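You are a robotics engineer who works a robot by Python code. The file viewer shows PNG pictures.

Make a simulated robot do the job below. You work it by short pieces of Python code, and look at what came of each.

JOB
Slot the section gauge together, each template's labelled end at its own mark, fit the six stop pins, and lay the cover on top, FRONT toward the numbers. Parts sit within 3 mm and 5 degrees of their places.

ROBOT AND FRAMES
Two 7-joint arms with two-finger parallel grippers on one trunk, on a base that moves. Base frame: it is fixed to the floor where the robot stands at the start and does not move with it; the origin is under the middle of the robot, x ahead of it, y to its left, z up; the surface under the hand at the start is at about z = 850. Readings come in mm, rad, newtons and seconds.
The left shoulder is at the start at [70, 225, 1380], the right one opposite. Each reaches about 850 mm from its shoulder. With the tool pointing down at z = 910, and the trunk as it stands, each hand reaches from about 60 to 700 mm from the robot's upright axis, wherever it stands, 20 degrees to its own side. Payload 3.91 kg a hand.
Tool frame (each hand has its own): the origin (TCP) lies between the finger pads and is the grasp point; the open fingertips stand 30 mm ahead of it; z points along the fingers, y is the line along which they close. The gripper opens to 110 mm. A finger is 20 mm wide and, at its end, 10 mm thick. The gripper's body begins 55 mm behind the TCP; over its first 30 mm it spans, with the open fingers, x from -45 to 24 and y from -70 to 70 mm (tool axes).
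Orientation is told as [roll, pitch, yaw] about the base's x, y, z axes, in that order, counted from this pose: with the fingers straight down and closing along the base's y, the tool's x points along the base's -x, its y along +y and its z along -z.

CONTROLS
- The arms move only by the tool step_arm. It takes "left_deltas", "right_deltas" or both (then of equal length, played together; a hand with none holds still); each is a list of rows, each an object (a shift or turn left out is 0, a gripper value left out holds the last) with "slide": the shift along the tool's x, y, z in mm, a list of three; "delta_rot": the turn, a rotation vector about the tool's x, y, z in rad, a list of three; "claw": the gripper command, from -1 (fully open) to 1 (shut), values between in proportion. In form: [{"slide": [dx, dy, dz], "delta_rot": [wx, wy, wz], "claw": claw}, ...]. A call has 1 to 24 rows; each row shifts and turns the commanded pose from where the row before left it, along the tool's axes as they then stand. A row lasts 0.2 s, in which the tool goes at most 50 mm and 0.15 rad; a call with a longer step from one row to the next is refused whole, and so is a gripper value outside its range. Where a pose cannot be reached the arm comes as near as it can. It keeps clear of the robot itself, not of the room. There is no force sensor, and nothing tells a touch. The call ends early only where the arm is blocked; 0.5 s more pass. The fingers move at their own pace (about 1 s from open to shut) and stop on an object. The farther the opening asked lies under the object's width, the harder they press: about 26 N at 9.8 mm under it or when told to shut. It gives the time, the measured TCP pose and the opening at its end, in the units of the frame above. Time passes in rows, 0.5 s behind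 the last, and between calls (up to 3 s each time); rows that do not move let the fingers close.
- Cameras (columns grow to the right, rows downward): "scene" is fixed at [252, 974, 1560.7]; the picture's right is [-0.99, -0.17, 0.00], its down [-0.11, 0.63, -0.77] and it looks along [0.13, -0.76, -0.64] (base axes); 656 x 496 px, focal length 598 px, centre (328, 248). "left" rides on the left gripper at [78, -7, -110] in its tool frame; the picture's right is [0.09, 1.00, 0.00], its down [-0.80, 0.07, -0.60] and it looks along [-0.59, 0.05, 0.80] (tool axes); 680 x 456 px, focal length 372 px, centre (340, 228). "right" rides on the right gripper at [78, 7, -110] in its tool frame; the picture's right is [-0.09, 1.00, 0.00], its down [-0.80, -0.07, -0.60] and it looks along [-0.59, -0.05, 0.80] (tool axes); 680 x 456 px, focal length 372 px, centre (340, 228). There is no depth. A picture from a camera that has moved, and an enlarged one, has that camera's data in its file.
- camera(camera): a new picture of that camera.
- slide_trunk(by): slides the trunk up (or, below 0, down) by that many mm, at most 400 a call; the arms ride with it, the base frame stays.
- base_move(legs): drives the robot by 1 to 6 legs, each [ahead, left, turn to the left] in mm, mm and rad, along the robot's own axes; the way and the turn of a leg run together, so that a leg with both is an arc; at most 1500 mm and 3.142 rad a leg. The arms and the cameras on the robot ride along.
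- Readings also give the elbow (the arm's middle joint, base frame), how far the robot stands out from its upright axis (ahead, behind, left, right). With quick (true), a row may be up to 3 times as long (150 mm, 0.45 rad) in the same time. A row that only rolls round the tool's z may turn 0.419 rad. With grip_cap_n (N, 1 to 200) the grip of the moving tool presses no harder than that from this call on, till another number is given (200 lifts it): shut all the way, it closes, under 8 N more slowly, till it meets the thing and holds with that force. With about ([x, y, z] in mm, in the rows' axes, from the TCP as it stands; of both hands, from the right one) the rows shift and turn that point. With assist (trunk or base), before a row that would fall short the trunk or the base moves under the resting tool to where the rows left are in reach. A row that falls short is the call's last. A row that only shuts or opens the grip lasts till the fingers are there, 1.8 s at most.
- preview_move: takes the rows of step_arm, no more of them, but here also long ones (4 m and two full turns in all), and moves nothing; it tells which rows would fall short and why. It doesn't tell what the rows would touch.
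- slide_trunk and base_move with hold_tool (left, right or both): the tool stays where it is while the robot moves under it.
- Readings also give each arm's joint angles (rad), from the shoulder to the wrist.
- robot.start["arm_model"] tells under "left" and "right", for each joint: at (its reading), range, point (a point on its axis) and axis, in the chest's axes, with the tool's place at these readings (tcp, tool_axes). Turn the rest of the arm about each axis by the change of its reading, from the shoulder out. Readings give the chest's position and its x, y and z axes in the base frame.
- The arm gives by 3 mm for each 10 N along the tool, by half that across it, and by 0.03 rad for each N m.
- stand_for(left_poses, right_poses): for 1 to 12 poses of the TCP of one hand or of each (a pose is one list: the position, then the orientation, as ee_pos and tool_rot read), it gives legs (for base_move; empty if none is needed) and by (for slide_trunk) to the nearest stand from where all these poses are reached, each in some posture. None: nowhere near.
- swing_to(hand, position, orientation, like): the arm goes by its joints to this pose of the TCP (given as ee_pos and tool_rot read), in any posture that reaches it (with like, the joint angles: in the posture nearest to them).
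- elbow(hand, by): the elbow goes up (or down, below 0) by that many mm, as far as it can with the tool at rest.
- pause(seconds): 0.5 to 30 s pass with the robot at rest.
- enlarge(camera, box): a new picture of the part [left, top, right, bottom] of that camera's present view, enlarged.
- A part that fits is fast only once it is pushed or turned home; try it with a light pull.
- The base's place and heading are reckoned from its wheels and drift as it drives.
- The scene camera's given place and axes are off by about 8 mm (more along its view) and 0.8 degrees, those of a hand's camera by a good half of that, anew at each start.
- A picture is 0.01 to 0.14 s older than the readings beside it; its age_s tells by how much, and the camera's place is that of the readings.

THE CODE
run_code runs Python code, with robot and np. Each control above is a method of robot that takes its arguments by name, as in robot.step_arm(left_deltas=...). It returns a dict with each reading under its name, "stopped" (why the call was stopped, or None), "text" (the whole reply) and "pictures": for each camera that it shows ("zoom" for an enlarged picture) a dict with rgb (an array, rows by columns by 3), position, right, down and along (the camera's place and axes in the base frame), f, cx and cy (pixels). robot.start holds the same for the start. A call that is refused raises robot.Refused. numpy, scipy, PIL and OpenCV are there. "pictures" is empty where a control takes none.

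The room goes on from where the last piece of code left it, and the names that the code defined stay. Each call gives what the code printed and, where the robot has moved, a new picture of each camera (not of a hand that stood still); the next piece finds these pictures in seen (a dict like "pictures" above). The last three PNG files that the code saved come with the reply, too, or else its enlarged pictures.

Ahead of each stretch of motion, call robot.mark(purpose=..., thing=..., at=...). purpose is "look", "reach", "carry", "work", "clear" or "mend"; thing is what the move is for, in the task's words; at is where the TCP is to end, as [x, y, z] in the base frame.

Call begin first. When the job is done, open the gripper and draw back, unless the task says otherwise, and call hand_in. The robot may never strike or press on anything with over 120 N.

Request:
begin()

```text
The code runs in /workdir/runs/start0.
t: 0.0
left_ee_pos: [475.4, 190.4, 1123.3]
left_tool_rot: [0.0, 0.001, -0.001]
left_width: 110.1
left_joint angles: [1.768, 0.757, -1.794, 1.805, -1.45, 0.115, 2.609]
left_elbow: [298.9, 418.0, 1417.7]
right_ee_pos: [387.0, -216.8, 1117.1]
right_tool_rot: [-0.001, 0.002, 0.0]
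right_width: 110.1
right_joint angles: [-0.73, 2.431, 0.569, 2.232, -0.922, 0.262, 2.866]
right_elbow: [239.8, -415.2, 1541.7]
trunk travel left (down, up): [-875.0, 65.0]
robot x, y, heading: [0.1, 0.9, 0.001]
stands out: [526.0, 265.0, 489.0, 490.0]
chest position: [5.0, 0.3, 1379.6]
chest axes: [[1.0, 0.0, -0.004], [0.0, 1.0, 0.0001], [0.004, -0.0001, 1.0]]
at 0 s; pictures: scene, right, left
```

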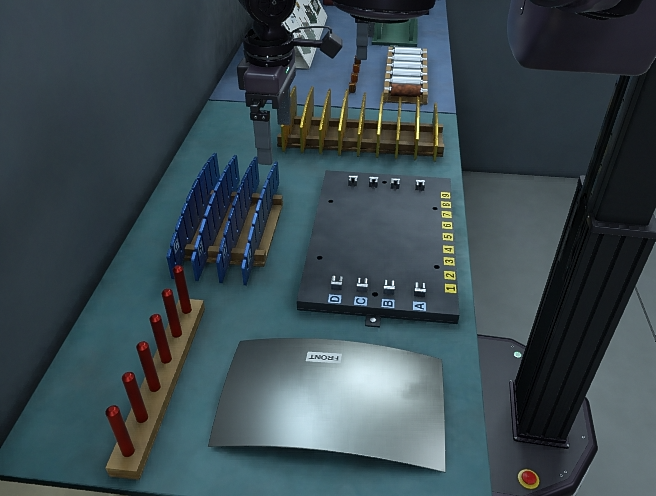

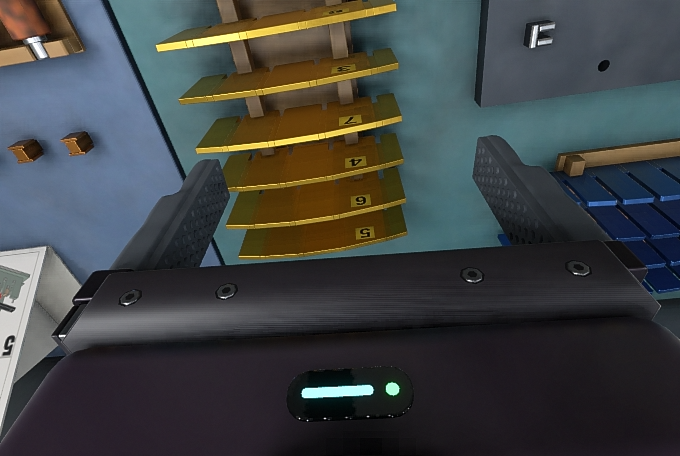

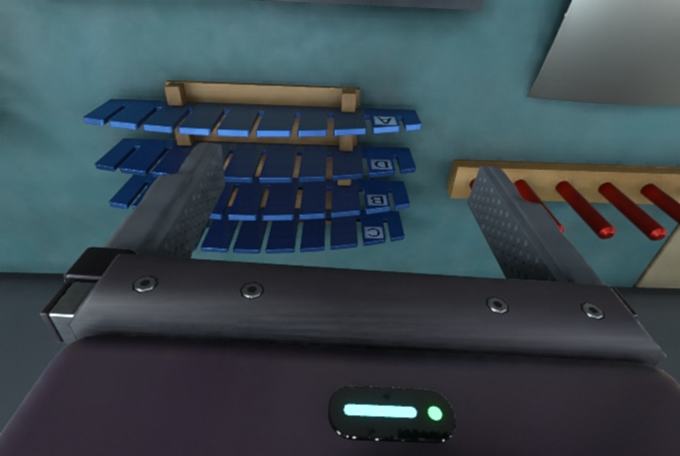

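```python
import json, os
from PIL import Image
print(robot.start.keys())
for k,v in robot.start.items():
    if k not in('pictures',):
        print(k, v)
for c,p in robot.start['pictures'].items():
    print(c,{k:(v if k!='rgb' else v.shape) for k,v in p.items()})
print(os.getcwd())
r=robot.enlarge(camera='scene',box=[290,160,470,335])
print(r['text'])
r2=robot.enlarge(camera='scene',box=[150,140,300,300])
r3=robot.enlarge(camera='scene',box=[270,70,460,180])
```

```text
dict_keys(['stopped', 'text', 't', 'left_ee_pos', 'left_tool_rot', 'left_width', 'left_joint angles', 'left_elbow', 'right_ee_pos', 'right_tool_rot', 'right_width', 'right_joint angles', 'right_elbow', 'trunk travel left (down, up)', 'robot x, y, heading', 'stands out', 'chest position', 'chest axes', 'pictures', 'arm_model'])
stopped None
text t: 0.0
left_ee_pos: [475.4, 190.4, 1123.3]
left_tool_rot: [0.0, 0.001, -0.001]
left_width: 110.1
left_joint angles: [1.768, 0.757, -1.794, 1.805, -1.45, 0.115, 2.609]
left_elbow: [298.9, 418.0, 1417.7]
right_ee_pos: [387.0, -216.8, 1117.1]
right_tool_rot: [-0.001, 0.002, 0.0]
right_width: 110.1
right_joint angles: [-0.73, 2.431, 0.569, 2.232, -0.922, 0.262, 2.866]
right_elbow: [239.8, -415.2, 1541.7]
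trunk travel left (down, up): [-875.0, 65.0]
robot x, y, heading: [0.1, 0.9, 0.001]
stands out: [526.0, 265.0, 489.0, 490.0]
chest position: [5.0, 0.3, 1379.6]
chest axes: [[1.0, 0.0, -0.004], [0.0, 1.0, 0.0001], [0.004, -0.0001, 1.0]]
t 0.0
left_ee_pos [475.4, 190.4, 1123.3]
left_tool_rot [0.0, 0.001, -0.001]
left_width 110.1
left_joint angles [1.768, 0.757, -1.794, 1.805, -1.45, 0.115, 2.609]
left_elbow [298.9, 418.0, 1417.7]
right_ee_pos [387.0, -216.8, 1117.1]
right_tool_rot [-0.001, 0.002, 0.0]
right_width 110.1
right_joint angles [-0.73, 2.431, 0.569, 2.232, -0.922, 0.262, 2.866]
right_elbow [239.8, -415.2, 1541.7]
trunk travel left (down, up) [-875.0, 65.0]
robot x, y, heading [0.1, 0.9, 0.001]
stands out [526.0, 265.0, 489.0, 490.0]
chest position [5.0, 0.3, 1379.6]
chest axes [[1.0, 0.0, -0.004], [0.0, 1.0, 0.0001], [0.004, -0.0001, 1.0]]
arm_model {'left': {'at': [1.76732, 0.75695, -1.7949, 1.80484, -1.45037, 0.11554, 2.60979], 'range': [[-1.15192, 2.96706], [-0.40143, 2.56563], [-2.56563, 2.56563], [0.03491, 2.51327], [-1.46608, 1.46608], [-2.00713, 2.00713], [-3.00197, 3.00197]], 'point': [[64.5, 155.1, 0.4], [64.5, 225.1, 0.4], [128.6, 286.9, 13.5], [292.2, 416.9, 42.2], [456.4, 185.1, 11.6], [464.4, 189.5, -62.8], [464.8, 189.5, -117.8]], 'axis': [[0.0, -1.0, 0.0001], [-0.1992, 0.0001, 0.98], [-0.7123, -0.6867, -0.1447], [0.0446, 0.1615, -0.9859], [-0.8553, -0.5037, -0.1212], [-0.5071, 0.8619, -0.0037], [-0.0071, 0.0001, 1.0]], 'slides': [False, False, False, False, False, False, False], 'tcp': [465.7, 189.5, -252.8], 'tool_axes': [[-1.0, -0.0001, -0.0071], [-0.0001, 1.0, -0.0001], [0.0071, -0.0001, -1.0]]}, 'right': {'at': [-0.72885, 2.43089, 0.56898, 2.23245, -0.92084, 0.26267, 2.86513], 'range': [[-1.15192, 2.96706], [-0.40143, 2.56563], [-2.56563, 2.56563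], [0.03491, 2.51327], [-1.46608, 1.46608], [-2.00713, 2.00713], [-3.00197, 3.00197]], 'point': [[64.5, -154.9, 0.5], [64.5, -224.9, 0.5], [109.7, -283.6, 51.5], [232.5, -412.4, 164.8], [357.3, -211.7, 4.3], [376.5, -217.0, -68.0], [376.9, -217.0, -123.0]], 'axis': [[0.0, -1.0, 0.0001], [-0.7486, 0.0, 0.663], [0.5025, -0.6523, 0.5674], [-0.039, 0.6386, 0.7686], [0.9271, -0.2638, 0.2662], [0.2731, 0.962, 0.002], [0.0071, 0.0001, -1.0]], 'slides': [False, False, False, False, False, False, False], 'tcp': [377.9, -217.0, -258.0], 'tool_axes': [[-1.0, 0.0002, -0.0071], [0.0002, 1.0, 0.0001], [0.0071, 0.0001, -1.0]]}}
scene {'position': array([ 252. ,  974. , 1560.7]), 'right': array([-0.9862, -0.1654,  0.    ]), 'down': array([-0.1062,  0.6332, -0.7667]), 'along': array([ 0.1268, -0.7561, -0.642 ]), 'f': 598.3, 'cx': 328.0, 'cy': 248.0, 'age_s': 0.053, 'rgb': (496, 656, 3)}
right {'position': array([ 307. , -210.9, 1228.5]), 'right': array([0.0874, 0.9962, 0.0011]), 'down': array([ 0.801 , -0.0708,  0.5944]), 'along': array([ 0.5922, -0.0511, -0.8041]), 'f': 371.8, 'cx': 340.0, 'cy': 228.0, 'age_s': 0.027, 'rgb': (456, 680, 3)}
left {'position': array([ 396.7,  183.2, 1233.2]), 'right': array([-0.0852,  0.9963, -0.0022]), 'down': array([0.802 , 0.07  , 0.5931]), 'along': array([ 0.5911,  0.0489, -0.8051]), 'f': 371.8, 'cx': 340.0, 'cy': 228.0, 'age_s': 0.018, 'rgb': (456, 680, 3)}
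/workdir/runs/start0
2.83 times; it has an f, cx and cy of its own
at 0 s; pictures: 002_zoom.png, 003_zoom.png, 004_zoom.png
```

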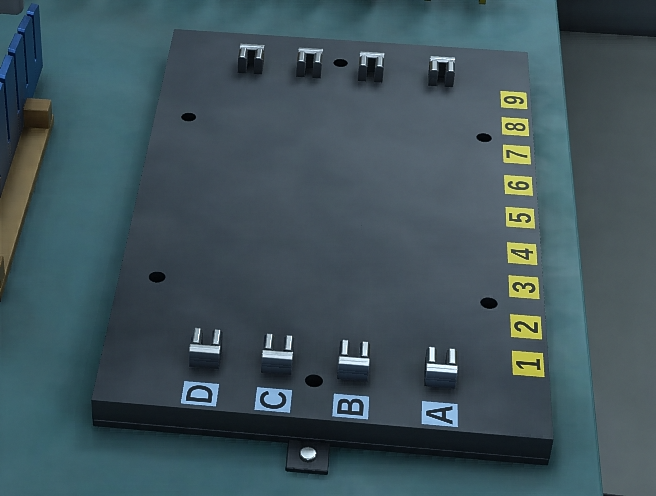

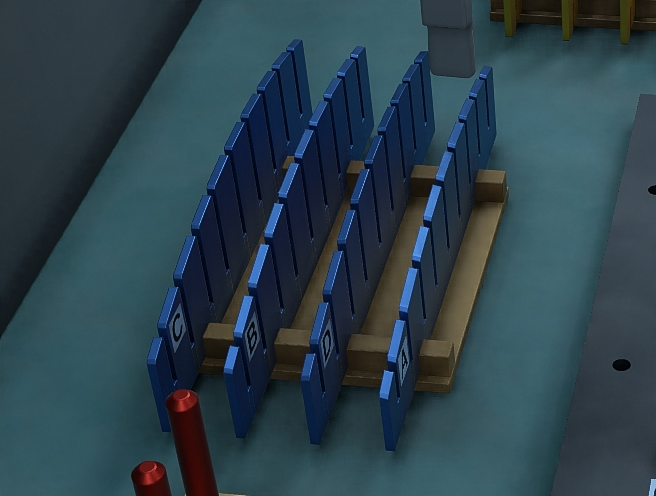

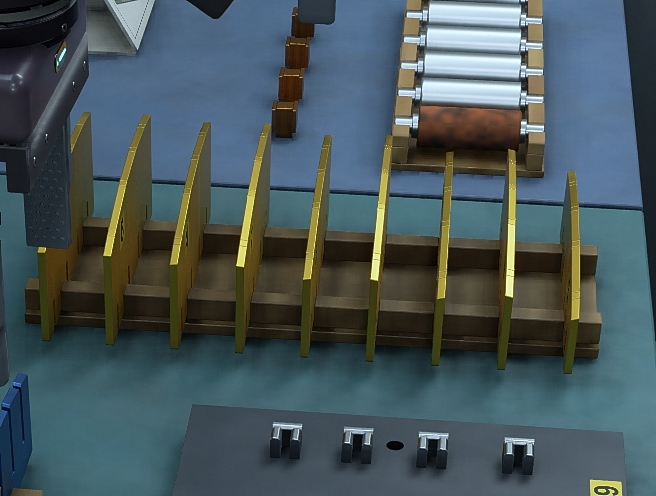

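```python
a=robot.enlarge(camera='right',box=[140,0,430,270])
b=robot.enlarge(camera='left',box=[70,60,440,270])
c=robot.enlarge(camera='scene',box=[90,250,250,490])
print(a['text'])
```

```text
1.69 times; it has an f, cx and cy of its own
at 0 s; pictures: 005_zoom.png, 006_zoom.png, 007_zoom.png
```

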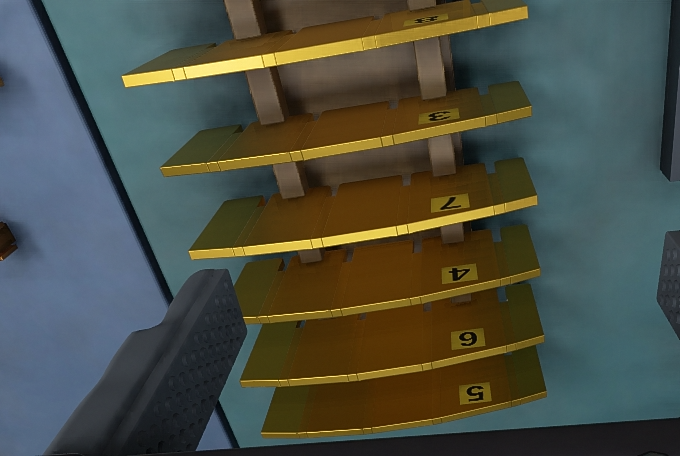

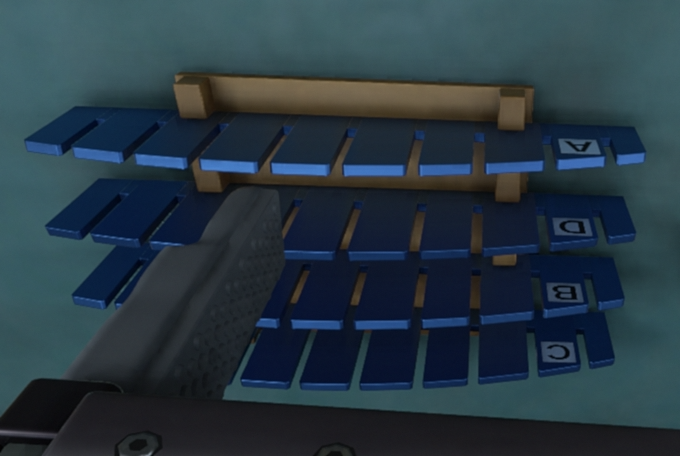

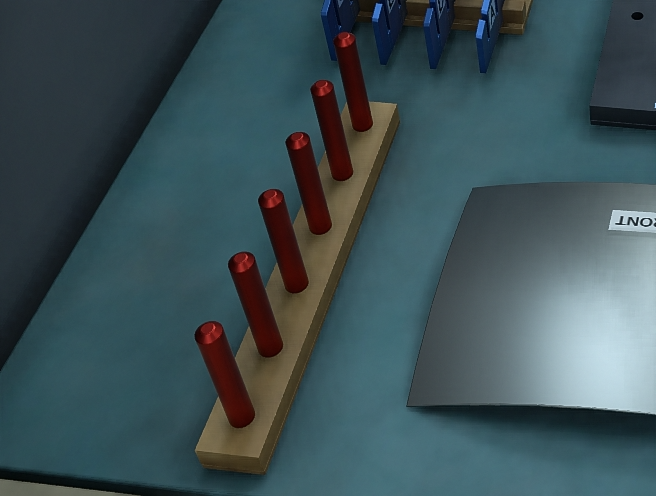

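```python
a=robot.enlarge(camera='scene',box=[195,320,460,490])
b=robot.enlarge(camera='scene',box=[320,260,435,330])
c=robot.enlarge(camera='right',box=[470,0,680,140])
```

```text
at 0 s; pictures: 008_zoom.png, 009_zoom.png, 010_zoom.png
```

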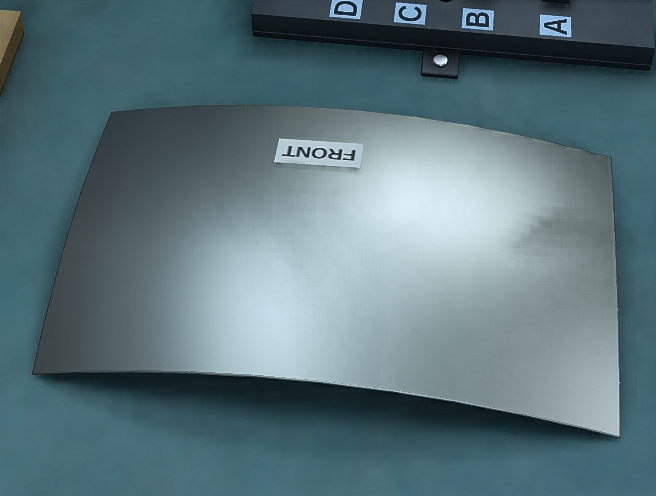

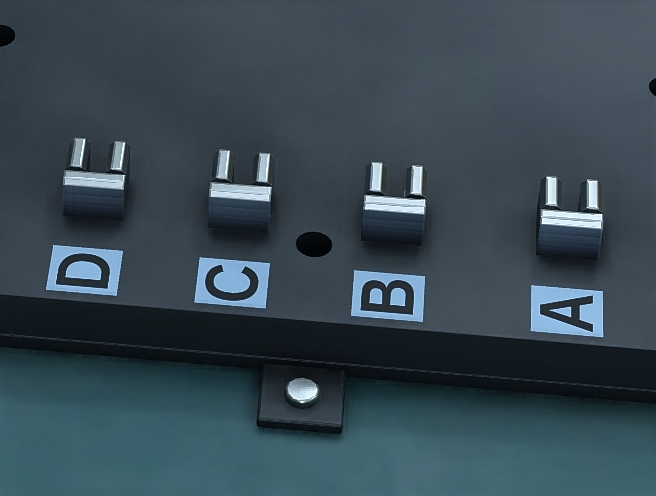

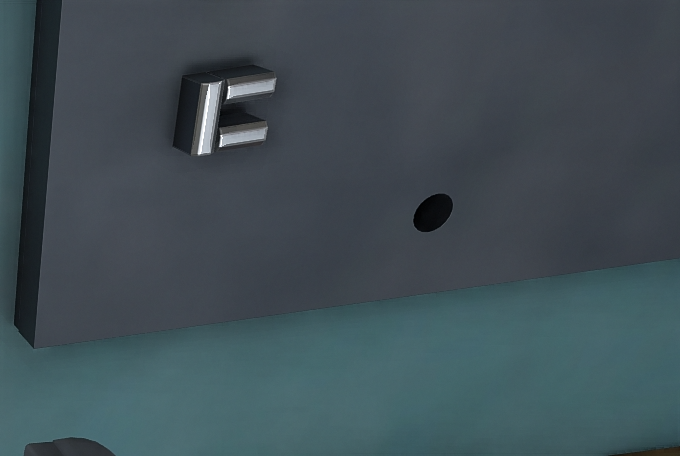

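```python
import cv2, pickle
from scipy.spatial.transform import Rotation as Rot
from scipy.optimize import least_squares
np.set_printoptions(precision=2,suppress=True,linewidth=160)
R0=np.diag([-1.,1,-1])
def rpy2R(r): return Rot.from_euler('xyz',r).as_matrix()@R0
def R2rpy(R): return Rot.from_matrix(R@R0.T).as_euler('xyz')
def ray(p,u,v):
    d=np.array(p['along'])+np.array(p['right'])*(u-p['cx'])/p['f']+np.array(p['down'])*(v-p['cy'])/p['f']
    return np.array(p['position'],float),d/np.linalg.norm(d)
def onz(p,u,v,z):
    o,d=ray(p,u,v); return o+d*(z-o[2])/d[2]
def proj(p,X):
    X=np.atleast_2d(np.array(X,float))-p['position']
    z=X@p['along']
    return np.stack([p['cx']+p['f']*(X@p['right'])/z,p['cy']+p['f']*(X@p['down'])/z],1)
def tri(obs):
    A=np.zeros((3,3));b=np.zeros(3)
    for p,u,v in obs:
        o,d=ray(p,u,v);M=np.eye(3)-np.outer(d,d);A+=M;b+=M@o
    X=np.linalg.solve(A,b)
    return X,[np.linalg.norm(np.cross(X-ray(p,u,v)[0],ray(p,u,v)[1])) for p,u,v in obs]
S=robot.start['pictures']['scene'];PR=robot.start['pictures']['right'];PL=robot.start['pictures']['left']
print({k:v for k,v in a['pictures']['zoom'].items() if k!='rgb'})
print('plate far-right corner top',tri([(S,326,170),(PR,481,107)]))
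print('hole',tri([(S,331,201),(PR,604,66)]))
print('plate corner D-label top', onz(S,298,301,868), onz(S,459,314,868),onz(S,450,178,868),onz(S,326,170,868))
for n,(u,v) in dict(c1=(240,340),c2=(442,358),c3=(445,471),c4=(208,446),tab1=(476,340),tab2=(490,490),tab3=(0,475),t4=(456,115)).items():
    print(n,onz(S,u,v,850))
print('pin1 top',tri([(S,179,268),(PL,505,222)]))
print('A end',tri([(S,244,260),(PL,420,127)]),tri([(S,277,164),(PL,84,121)]))
print(os.listdir('.'))
```

```text
{'position': array([ 252. ,  974. , 1560.7]), 'right': array([-0.99, -0.17,  0.  ]), 'down': array([-0.11,  0.63, -0.77]), 'along': array([ 0.13, -0.76, -0.64]), 'f': 1481.1, 'cx': 329.2, 'cy': -117.9, 'age_s': 0.053}
plate far-right corner top (array([435.2 , -86.95, 874.9 ]), [np.float64(1.050948394231046), np.float64(1.0509483942312323)])
hole (array([407.64,  19.14, 872.5 ]), [np.float64(1.5890731046312578), np.float64(1.5890731046312951)])
plate corner D-label top [414.8  299.06 868.  ] [155.85 285.22 868.  ] [ 174.4  -109.53  868.  ] [435.95 -97.03 868.  ]
c1 [490.98 380.66 850.  ]
c2 [178.81 364.75 850.  ]
c3 [171.08 550.82 850.  ]
c4 [481.66 566.67 850.  ]
tab1 [127.16 319.65 850.  ]
tab2 [115.26 567.36 850.  ]
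tab3 [729.79 650.09 850.  ]
t4 [ 160.7  -430.99  850.  ]
pin1 top (array([582.11, 349.2 , 957.93]), [np.float64(2.5508654113865017), np.float64(2.5508654113864404)])
A end (array([512.76, 263.94, 913.02]), [np.float64(1.4008455461954559), np.float64(1.4008455461954614)]) (array([528.1 , -28.66, 917.5 ]), [np.float64(3.9989966473950855), np.float64(3.998996647395197)])
['now.json', '.link', '.new', '.mark', '.shown', 'printed.txt', 'pics']
at 0 s; pictures: none, as the robot has not moved
```

```python
a=robot.enlarge(camera='scene',box=[270,325,380,408])
b=robot.enlarge(camera='scene',box=[360,340,500,496])
c=robot.enlarge(camera='scene',box=[0,380,330,496])
print(os.listdir('pics'))
```

```text
['011_zoom.png', '001_scene.png', '001_right.png', '007_zoom.json', '012_zoom.json', '004_zoom.png', '013_zoom.json', '008_zoom.png', '000_scene.png', '003_zoom.json', '005_zoom.png', '000_left.json', '001_right.json', '000_left.png', '002_zoom.json', '000_scene.json', '012_zoom.png', '011_zoom.json', '007_zoom.png', '010_zoom.json', '008_zoom.json', '009_zoom.png', '000_right.png', '001_left.png', '001_left.json', '006_zoom.json', '006_zoom.png', '004_zoom.json', '010_zoom.png', '013_zoom.png', '003_zoom.png', '009_zoom.json', '002_zoom.png', '005_zoom.json', '001_scene.json', '000_right.json']
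at 0 s; pictures: 011_zoom.png, 012_zoom.png, 013_zoom.png
```

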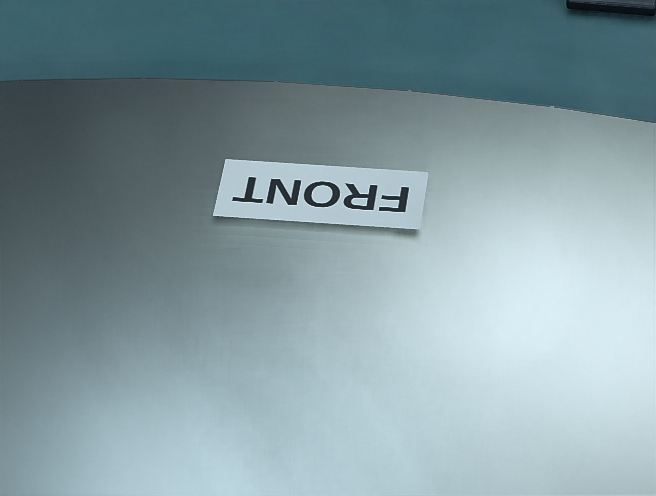

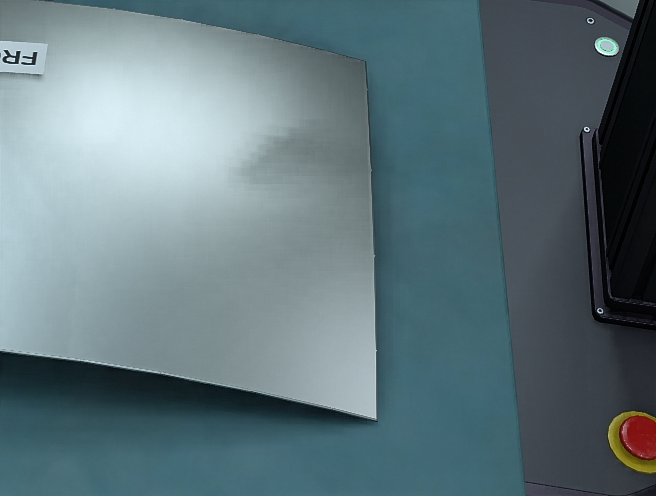

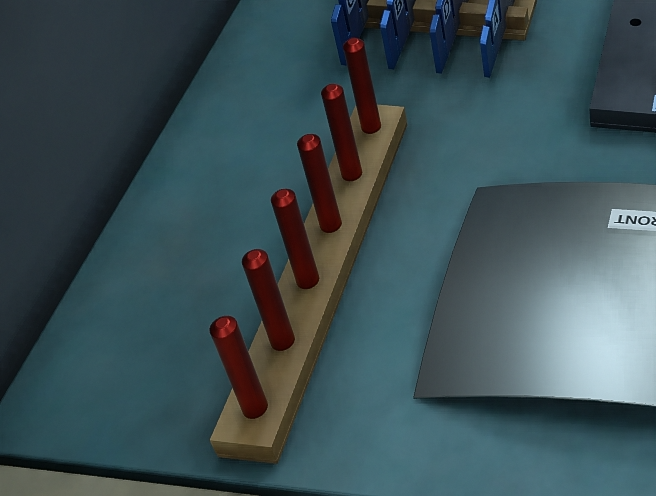

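```python
import time
SZ={'scene':(656,496),'left':(680,456),'right':(680,456)}
def hires(cam,k=4,box=None):
    W,H=SZ[cam]; tw,th=W/k,H/k
    if box is None: box=[0,0,W,H]
    base=robot.camera(camera=cam)
    b=base['pictures'][cam]
    out=cv2.resize(b['rgb'],(W*k,H*k),interpolation=cv2.INTER_CUBIC)
    F=b['f']*k;CX=b['cx']*k;CY=b['cy']*k
    nx=int(np.ceil((box[2]-box[0])/tw-1e-6));ny=int(np.ceil((box[3]-box[1])/th-1e-6))
    for i in range(nx):
        for j in range(ny):
            x0=min(box[0]+i*tw,W-tw);y0=min(box[1]+j*th,H-th)
            z=robot.enlarge(camera=cam,box=[x0,y0,x0+tw,y0+th])['pictures']['zoom']
            s=F/z['f']
            M=np.array([[s,0,CX-s*z['cx']+0.5*s-0.5],[0,s,CY-s*z['cy']+0.5*s-0.5]])
            w=cv2.warpAffine(z['rgb'],M,(W*k,H*k),flags=cv2.INTER_LINEAR,borderMode=cv2.BORDER_REPLICATE)
            m=cv2.warpAffine(np.ones(z['rgb'].shape[:2],np.uint8),M,(W*k,H*k),flags=cv2.INTER_NEAREST)
            out[m>0]=w[m>0]
    p=dict(b);p['hi']=out;p['k']=k;p['cam']=cam
    return p
t0=time.time()
S0=hires('scene',4);print(time.time()-t0)
R_0=hires('right',4,[0,0,680,340]);L_0=hires('left',4,[0,0,680,340]);print(time.time()-t0)
print(open('pics/000_left.json').read())
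print(open('now.json').read()[:1500])
from PIL import ImageDraw
def show(p,box,name,pts=None,lines=None,W=1100,gain=1.0,grid=True,gam=1.0):
    k=p.get('k',1);im=p.get('hi',p['rgb'])
    x0,y0,x1,y1=box;s=min(W/(x1-x0),W*0.85/(y1-y0))
    M=np.array([[s/k,0,-x0*s+0.5*s/k-0.5],[0,s/k,-y0*s+0.5*s/k-0.5]])
    o=cv2.warpAffine(im,M,(int((x1-x0)*s),int((y1-y0)*s)),flags=cv2.INTER_CUBIC)
    o=np.clip(255*(o/255.*gain)**gam,0,255).astype(np.uint8)
    I=Image.fromarray(o);d=ImageDraw.Draw(I)
    if grid:
        st=min([q for q in(1,2,5,10,20,50,100) if q*s>=45])
        for x in np.arange(np.ceil(x0/st)*st,x1,st):
            d.line([((x-x0)*s,0),((x-x0)*s,8)],fill=(255,255,0));d.text(((x-x0)*s+2,8),str(int(x)),fill=(255,255,0))
        for y in np.arange(np.ceil(y0/st)*st,y1,st):
            d.line([(0,(y-y0)*s),(8,(y-y0)*s)],fill=(255,255,0));d.text((10,(y-y0)*s-5),str(int(y)),fill=(255,255,0))
    if lines is not None:
        for L in lines:
            d.line([((u-x0)*s-.5,(v-y0)*s-.5) for u,v in L],fill=(0,255,0),width=1)
    if pts is not None:
        for u,v in pts:
            X,Y=(u-x0)*s-.5,(v-y0)*s-.5
            d.line([(X-4,Y),(X+4,Y)],fill=(255,0,255));d.line([(X,Y-4),(X,Y+4)],fill=(255,0,255))
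    I.save(name+'.png');print(name,'box',box,'scale',round(s,4))
show(S0,[290,160,470,330],'a',gam=0.8)
show(L_0,[60,60,460,280],'b',gam=0.7)
show(R_0,[130,0,430,280],'c',gam=0.7)
```

```text
14.410712003707886
36.39818596839905
{"position": [396.7, 183.2, 1233.2], "right": [-0.0852, 0.9963, -0.0022], "down": [0.802, 0.07, 0.5931], "along": [0.5911, 0.0489, -0.8051], "f": 371.8, "cx": 340.0, "cy": 228.0, "age_s": 0.018}
{"scene": "pics/001_scene", "right": "pics/001_right", "left": "pics/001_left"}
a box [290, 160, 470, 330] scale 5.5
b box [60, 60, 460, 280] scale 2.75
c box [130, 0, 430, 280] scale 3.3393
at 0 s; pictures: a.png, b.png, c.png
```

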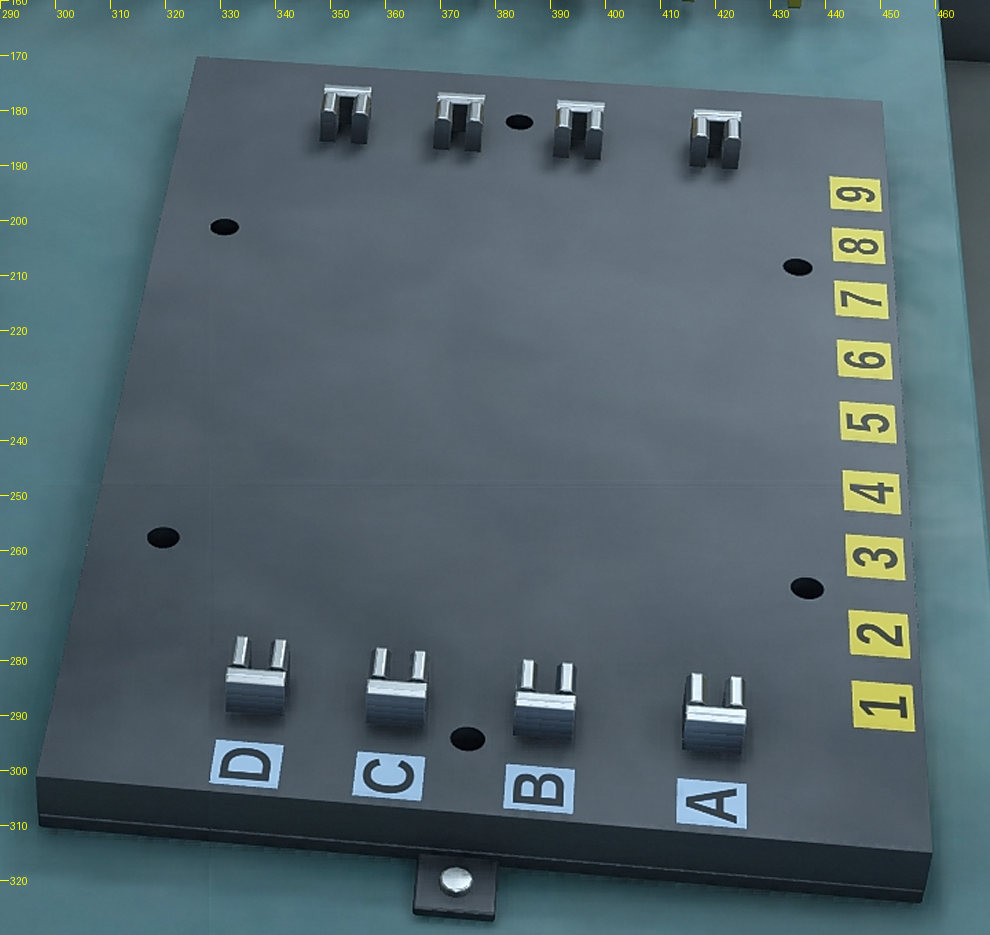

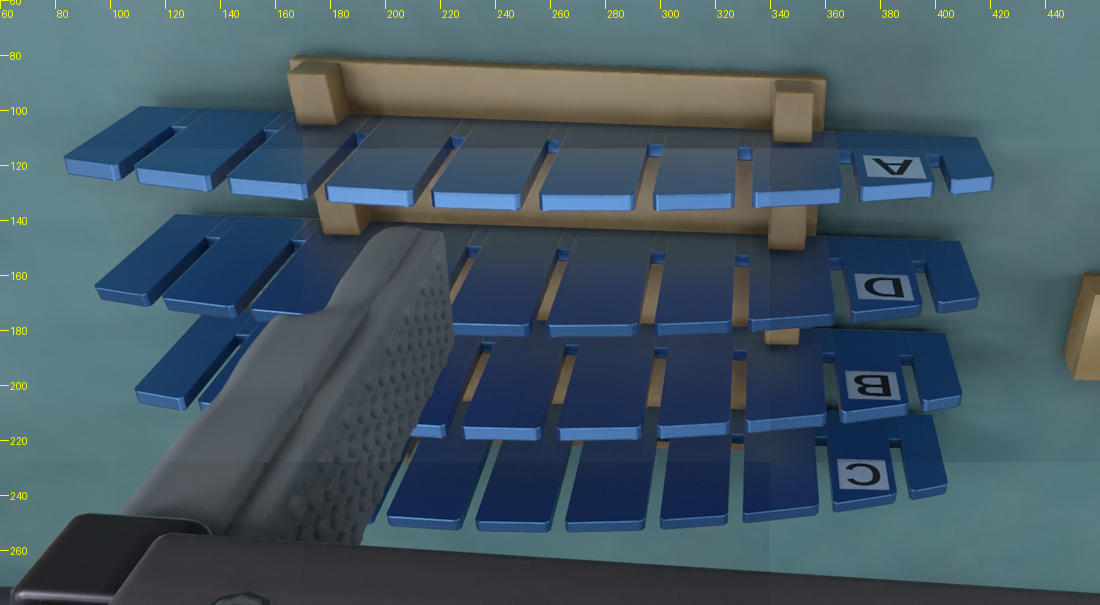

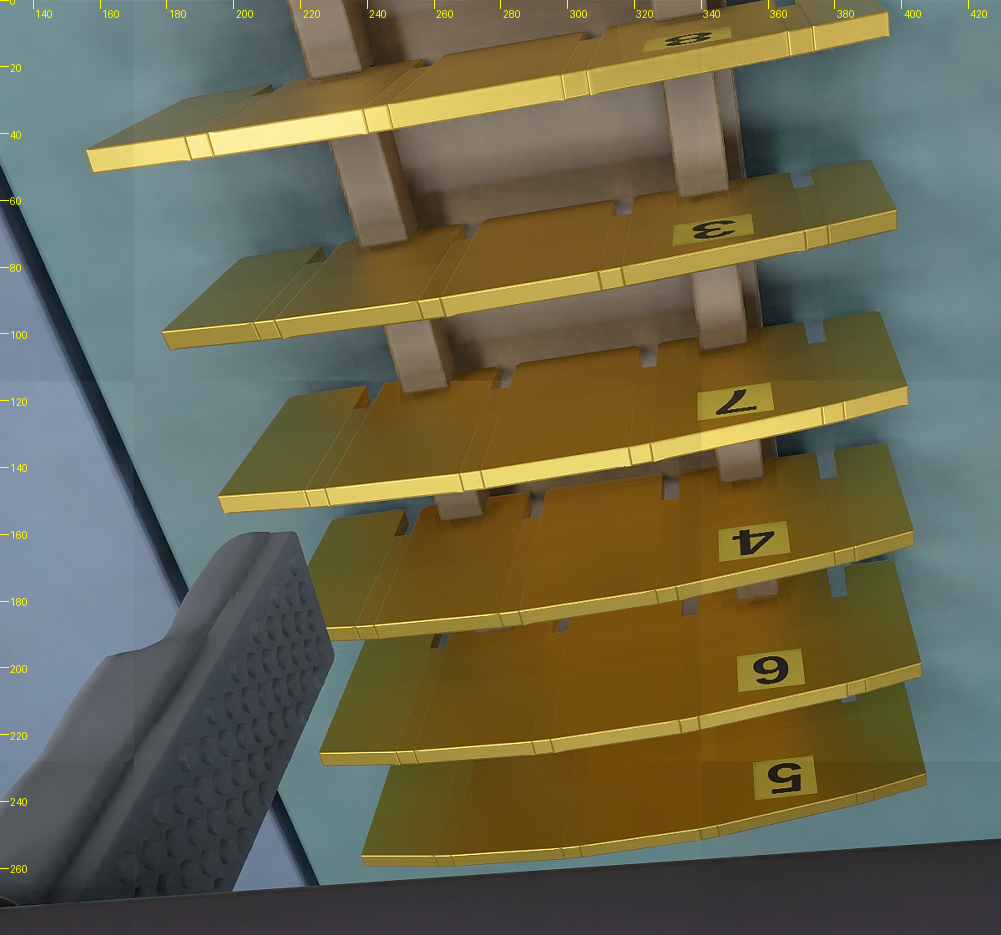

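```python
from scipy.ndimage import map_coordinates, gaussian_filter1d
def samp(p,uv,w=None):
    k=p.get('k',1);im=p.get('hi',p['rgb'])
    uv=np.asarray(uv,float);sh=uv.shape[:-1]
    mx=(uv[...,0]*k-0.5).astype(np.float32).reshape(sh[0],-1);my=(uv[...,1]*k-0.5).astype(np.float32).reshape(sh[0],-1)
    o=cv2.remap(im,mx,my,cv2.INTER_LINEAR,borderMode=cv2.BORDER_REPLICATE).astype(float).reshape(sh+(3,))
    return o if w is None else o@np.array(w,float)
def edges(p,P,N,rng,pol=0,w=(1/3,1/3,1/3),sig=0.25,n=None):
    # P points (n,2), N normals; pol=+1: brighter along +N
    k=p.get('k',1);st=0.25/k
    t=np.arange(-rng-4*sig,rng+4*sig+1e-6,st)
    uv=P[:,None,:]+t[None,:,None]*N[:,None,:]
    if w is None:
        g=np.linalg.norm(gaussian_filter1d(samp(p,uv),sig/st,axis=1,order=1),axis=2)/st
    else:
        g=gaussian_filter1d(samp(p,uv,w),sig/st,axis=1,order=1)/st
        g=np.abs(g) if pol==0 else g*pol
    g[:,np.abs(t)>rng]=-1e9
    i=g.argmax(1)
    return P+t[i][:,None]*N,g[np.arange(len(P)),i],t[i]
def fitline(Q):
    m=np.ones(len(Q),bool)
    for _ in range(4):
        c=Q[m].mean(0);n=np.linalg.svd(Q[m]-c)[2][1];r=(Q-c)@n
        m=np.abs(r-np.median(r))<max(2.5*1.48*np.median(np.abs(r-np.median(r))),0.05)
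    return np.array([n[0],n[1],-n@c]),r[m].std()
def quad(p,C,rng=1.2,pol=-1,w=(1/3,1/3,1/3)):
    C=np.array(C,float)
    for it in range(2):
        Ls=[];er=[]
        for i in range(4):
            a,b=C[i],C[(i+1)%4];d=(b-a)/np.linalg.norm(b-a);n=np.array([d[1],-d[0]])
            if n@((a+b)/2-C.mean(0))<0:n=-n
            P=a+np.linspace(.15,.85,21)[:,None]*(b-a)
            Q,g,_=edges(p,P,np.tile(n,(21,1)),rng if it==0 else 0.5,pol,w)
            l,e=fitline(Q);Ls.append(l);er.append(e)
        C=np.array([(lambda x:x[:2]/x[2])(np.cross(Ls[i-1],Ls[i])) for i in range(4)])
    h=lambda x:np.append(x,1)
    c=np.cross(np.cross(h(C[0]),h(C[2])),np.cross(h(C[1]),h(C[3])))
    return c[:2]/c[2],C,max(er)
def hole(p,X,r=6.,rng=1.5):
    th=np.linspace(0,2*np.pi,60,endpoint=False);X=np.array(X,float)
    for it in range(3):
        P=proj(p,X+r*np.stack([np.cos(th),np.sin(th),0*th],1))
        T=np.roll(P,-1,0)-np.roll(P,1,0);N=np.stack([T[:,1],-T[:,0]],1);N/=np.linalg.norm(N,axis=1)[:,None]
        N*=np.sign(((P-P.mean(0))*N).sum(1))[:,None]
        Q,g,_=edges(p,P,N,rng if it==0 else 0.6,1)
        W=np.array([onz(p,u,v,X[2]) for u,v in Q])[:,:2]
        s=least_squares(lambda q:np.linalg.norm(W-q[:2],axis=1)-q[2],[X[0],X[1],r],loss='cauchy',f_scale=0.15)
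        X[:2]=s.x[:2];r=s.x[2]
    return proj(p,X)[0],X,r,np.median(np.abs(s.fun))
ZP=872.
f=lambda x,y:(290+x/5.5,160+y/5.5)
HO={'hFR':f(797,267),'hFL':f(807,588),'hBR':f(224,227),'hBL':f(163,537),'hR':f(519,122),'hL':f(467,738)}
OBS={'S0':{}}
for n,(u,v) in HO.items():
    c,X,r,e=hole(S0,onz(S0,u,v,ZP));OBS['S0'][n]=c;print(n,c,X,round(r,2),round(e,2))
LB={'m1':(883,706),'m2':(879,634),'m3':(875,557),'m4':(872,492),'m5':(868,422),'m6':(864,360),'m7':(861,299),'m8':(858,246),'m9':(855,194),'mA':(712,803),'mB':(539,788),'mC':(389,776),'mD':(246,763)}
ya=np.radians(-3.);Rp=Rot.from_euler('z',ya).as_matrix()
allc=[]
for n,xy in LB.items():
    X=onz(S0,*f(*xy),ZP)
    hs=np.array([9.5,10.5,0]) if n[1].isdigit() else np.array([10.,9.5,0])
    C=proj(S0,X+(np.array([[1,1,0],[1,-1,0],[-1,-1,0],[-1,1,0]])*hs)@Rp.T*1)
    c,C,e=quad(S0,C,0.9);OBS['S0'][n]=c;W=np.array([onz(S0,u,v,ZP) for u,v in C]);allc+=list(C)
    print(n,onz(S0,*c,ZP),np.linalg.norm(W-np.roll(W,1,0),axis=1),round(e,3))
show(S0,[290,160,470,330],'a',pts=allc+list(OBS['S0'].values()),gam=0.8)
show(R_0,[150,120,250,230],'b',gam=0.7)
show(R_0,[450,110,550,220],'c',gam=0.7)
```

```text
hFR [435.05 208.58] [202.34  10.62 872.  ] 5.15 0.08
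hFL [436.79 266.96] [194.25 182.13 872.  ] 5.17 0.06
hBR [330.86 201.29] [406.24  20.11 872.  ] 5.1 0.06
hBL [319.71 257.76] [397.98 191.68 872.  ] 5.17 0.05
hR [384.46 182.2 ] [308.09 -64.98 872.  ] 5.16 0.04
hL [375.06 294.36] [292.28 267.   872.  ] 5.18 0.04
m1 [170.21 232.17 872.  ] [18.19 20.33 18.28 20.42] 0.021
m2 [171.73 199.86 872.  ] [18.28 20.39 18.21 20.47] 0.037
m3 [173.43 163.6  872.  ] [18.15 20.35 18.27 20.41] 0.0
m4 [174.95 131.29 872.  ] [18.22 20.41 18.22 20.4 ] 0.044
m5 [176.67  94.93 872.  ] [18.33 20.35 18.19 20.41] 0.0
m6 [178.37  60.61 872.  ] [18.33 20.27 18.22 20.75] 0.037
m7 [179.9   26.26 872.  ] [18.31 20.39 18.19 20.48] 0.016
m8 [181.52  -5.95 872.  ] [18.12 20.2  18.41 20.8 ] 0.037
m9 [182.91 -38.43 872.  ] [18.35 20.5  18.16 20.44] 0.033
mA [219.16 281.87 872.  ] [20.3  18.31 20.22 18.28] 0.0
mB [269.28 284.26 872.  ] [20.12 18.38 20.24 18.25] 0.033
mC [313.52 286.3  872.  ] [20.27 18.33 20.17 18.33] 0.018
mD [355.67 288.31 872.  ] [20.2  18.32 20.27 18.29] 0.024
a box [290, 160, 470, 330] scale 5.5
b box [150, 120, 250, 230] scale 8.5
c box [450, 110, 550, 220] scale 8.5
at 0 s; pictures: a.png, b.png, c.png
```

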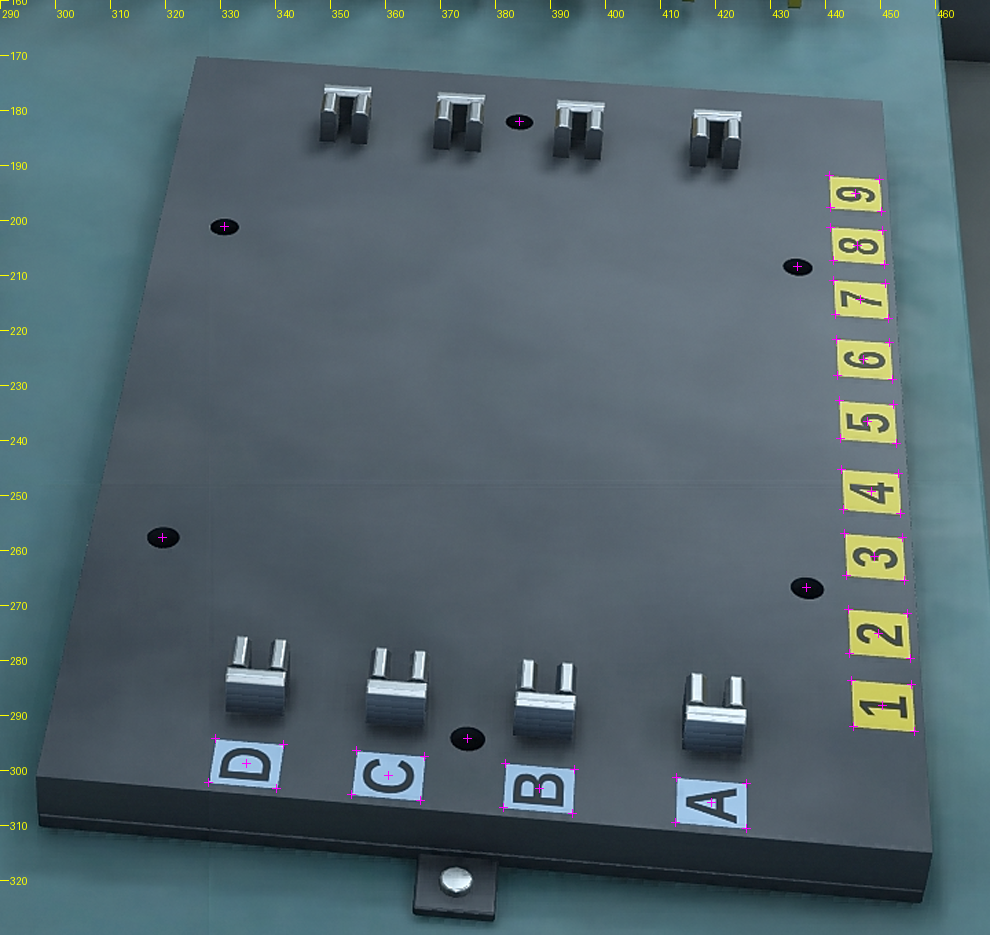

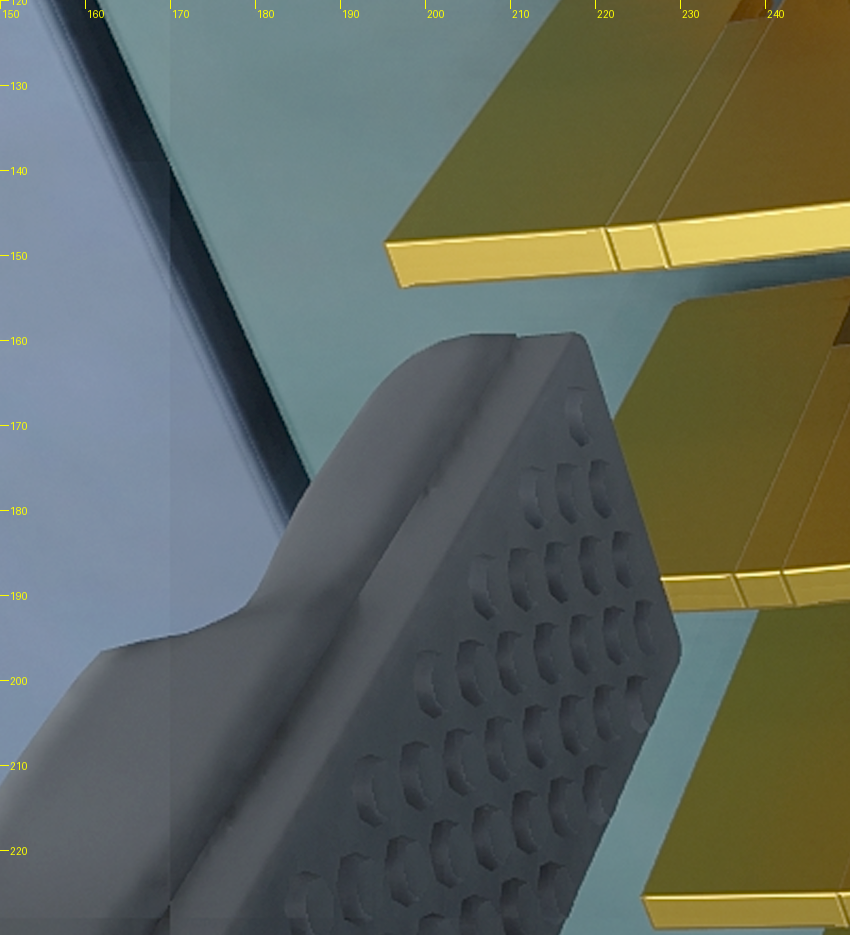

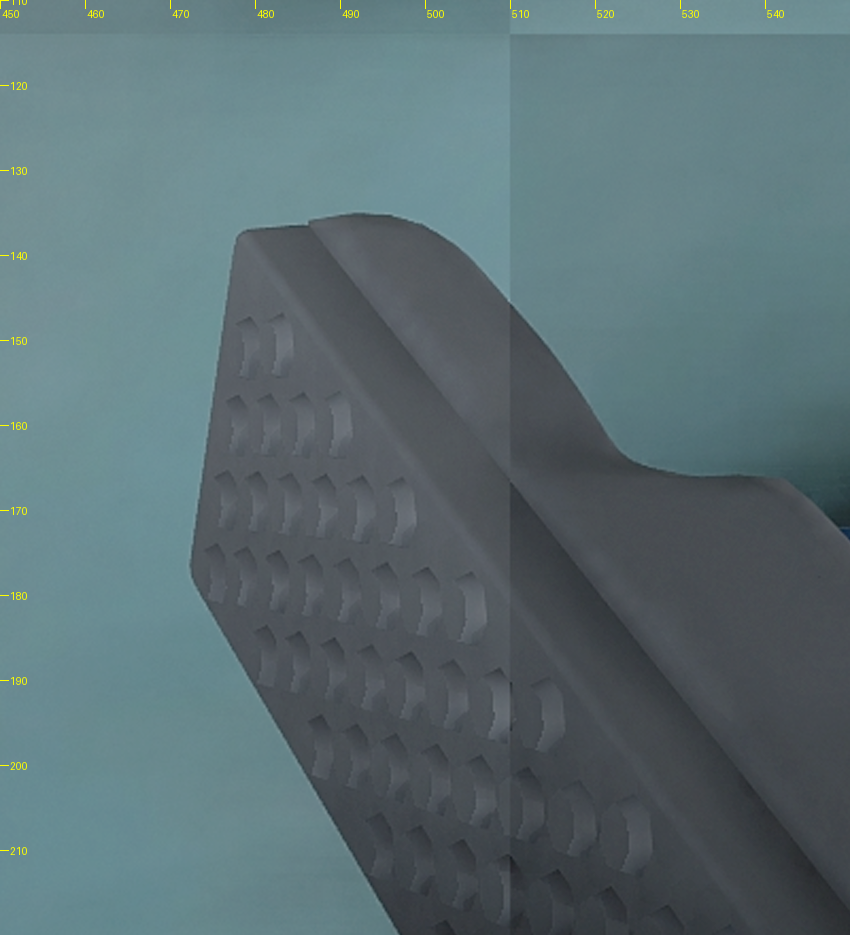

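```python
def tpose(r,h): return np.array(r[h+'_ee_pos'],float),rpy2R(r[h+'_tool_rot'])
def camR(p): return np.stack([p['right'],p['down'],p['along']],1).astype(float)
def intool(p,r,h):
    t,R=tpose(r,h);q=dict(p);q['position']=R.T@(p['position']-t)
    for k in('right','down','along'):q[k]=R.T@p[k]
    return q
for h,p in(('left',L_0),('right',R_0)):
    q=intool(p,robot.start,h);print(h,q['position'],camR(q).T.round(4).tolist())
    ls=[proj(q,[[10,s*55,-20],[10,s*55,30],[-10,s*55,30],[-10,s*55,-20]]) for s in(-1,1)]+[proj(q,[[24,-70,-55],[24,70,-55]])]
    show(p,[40,100,660,340],'a' if h=='left' else 'b',lines=ls,W=1300,gam=0.7)
show(S0,[160,145,290,290],'c',gam=0.7,W=1300)
print(onz(L_0,166,80,858),onz(L_0,360,87,858))
print([k for k in L_0.keys()], robot.camera(camera='left').keys())
```

```text
left [  78.8    -7.28 -109.82] [[0.0862, 0.9962, 0.0023], [-0.8013, 0.0708, -0.5939], [-0.5919, 0.0495, 0.8045]]
a box [40, 100, 660, 340] scale 2.0968
right [  80.22    5.79 -111.25] [[-0.0874, 0.9962, -0.0023], [-0.7998, -0.0714, -0.5959], [-0.5938, -0.0503, 0.803]]
b box [40, 100, 660, 340] scale 2.0968
c box [160, 145, 290, 290] scale 7.6207
[509.14  22.6  858.  ] [499.54 210.86 858.  ]
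['position', 'right', 'down', 'along', 'f', 'cx', 'cy', 'age_s', 'rgb', 'hi', 'k', 'cam'] dict_keys(['stopped', 'text', 'taken', 'pictures'])
at 0 s; pictures: a.png, b.png, c.png
```

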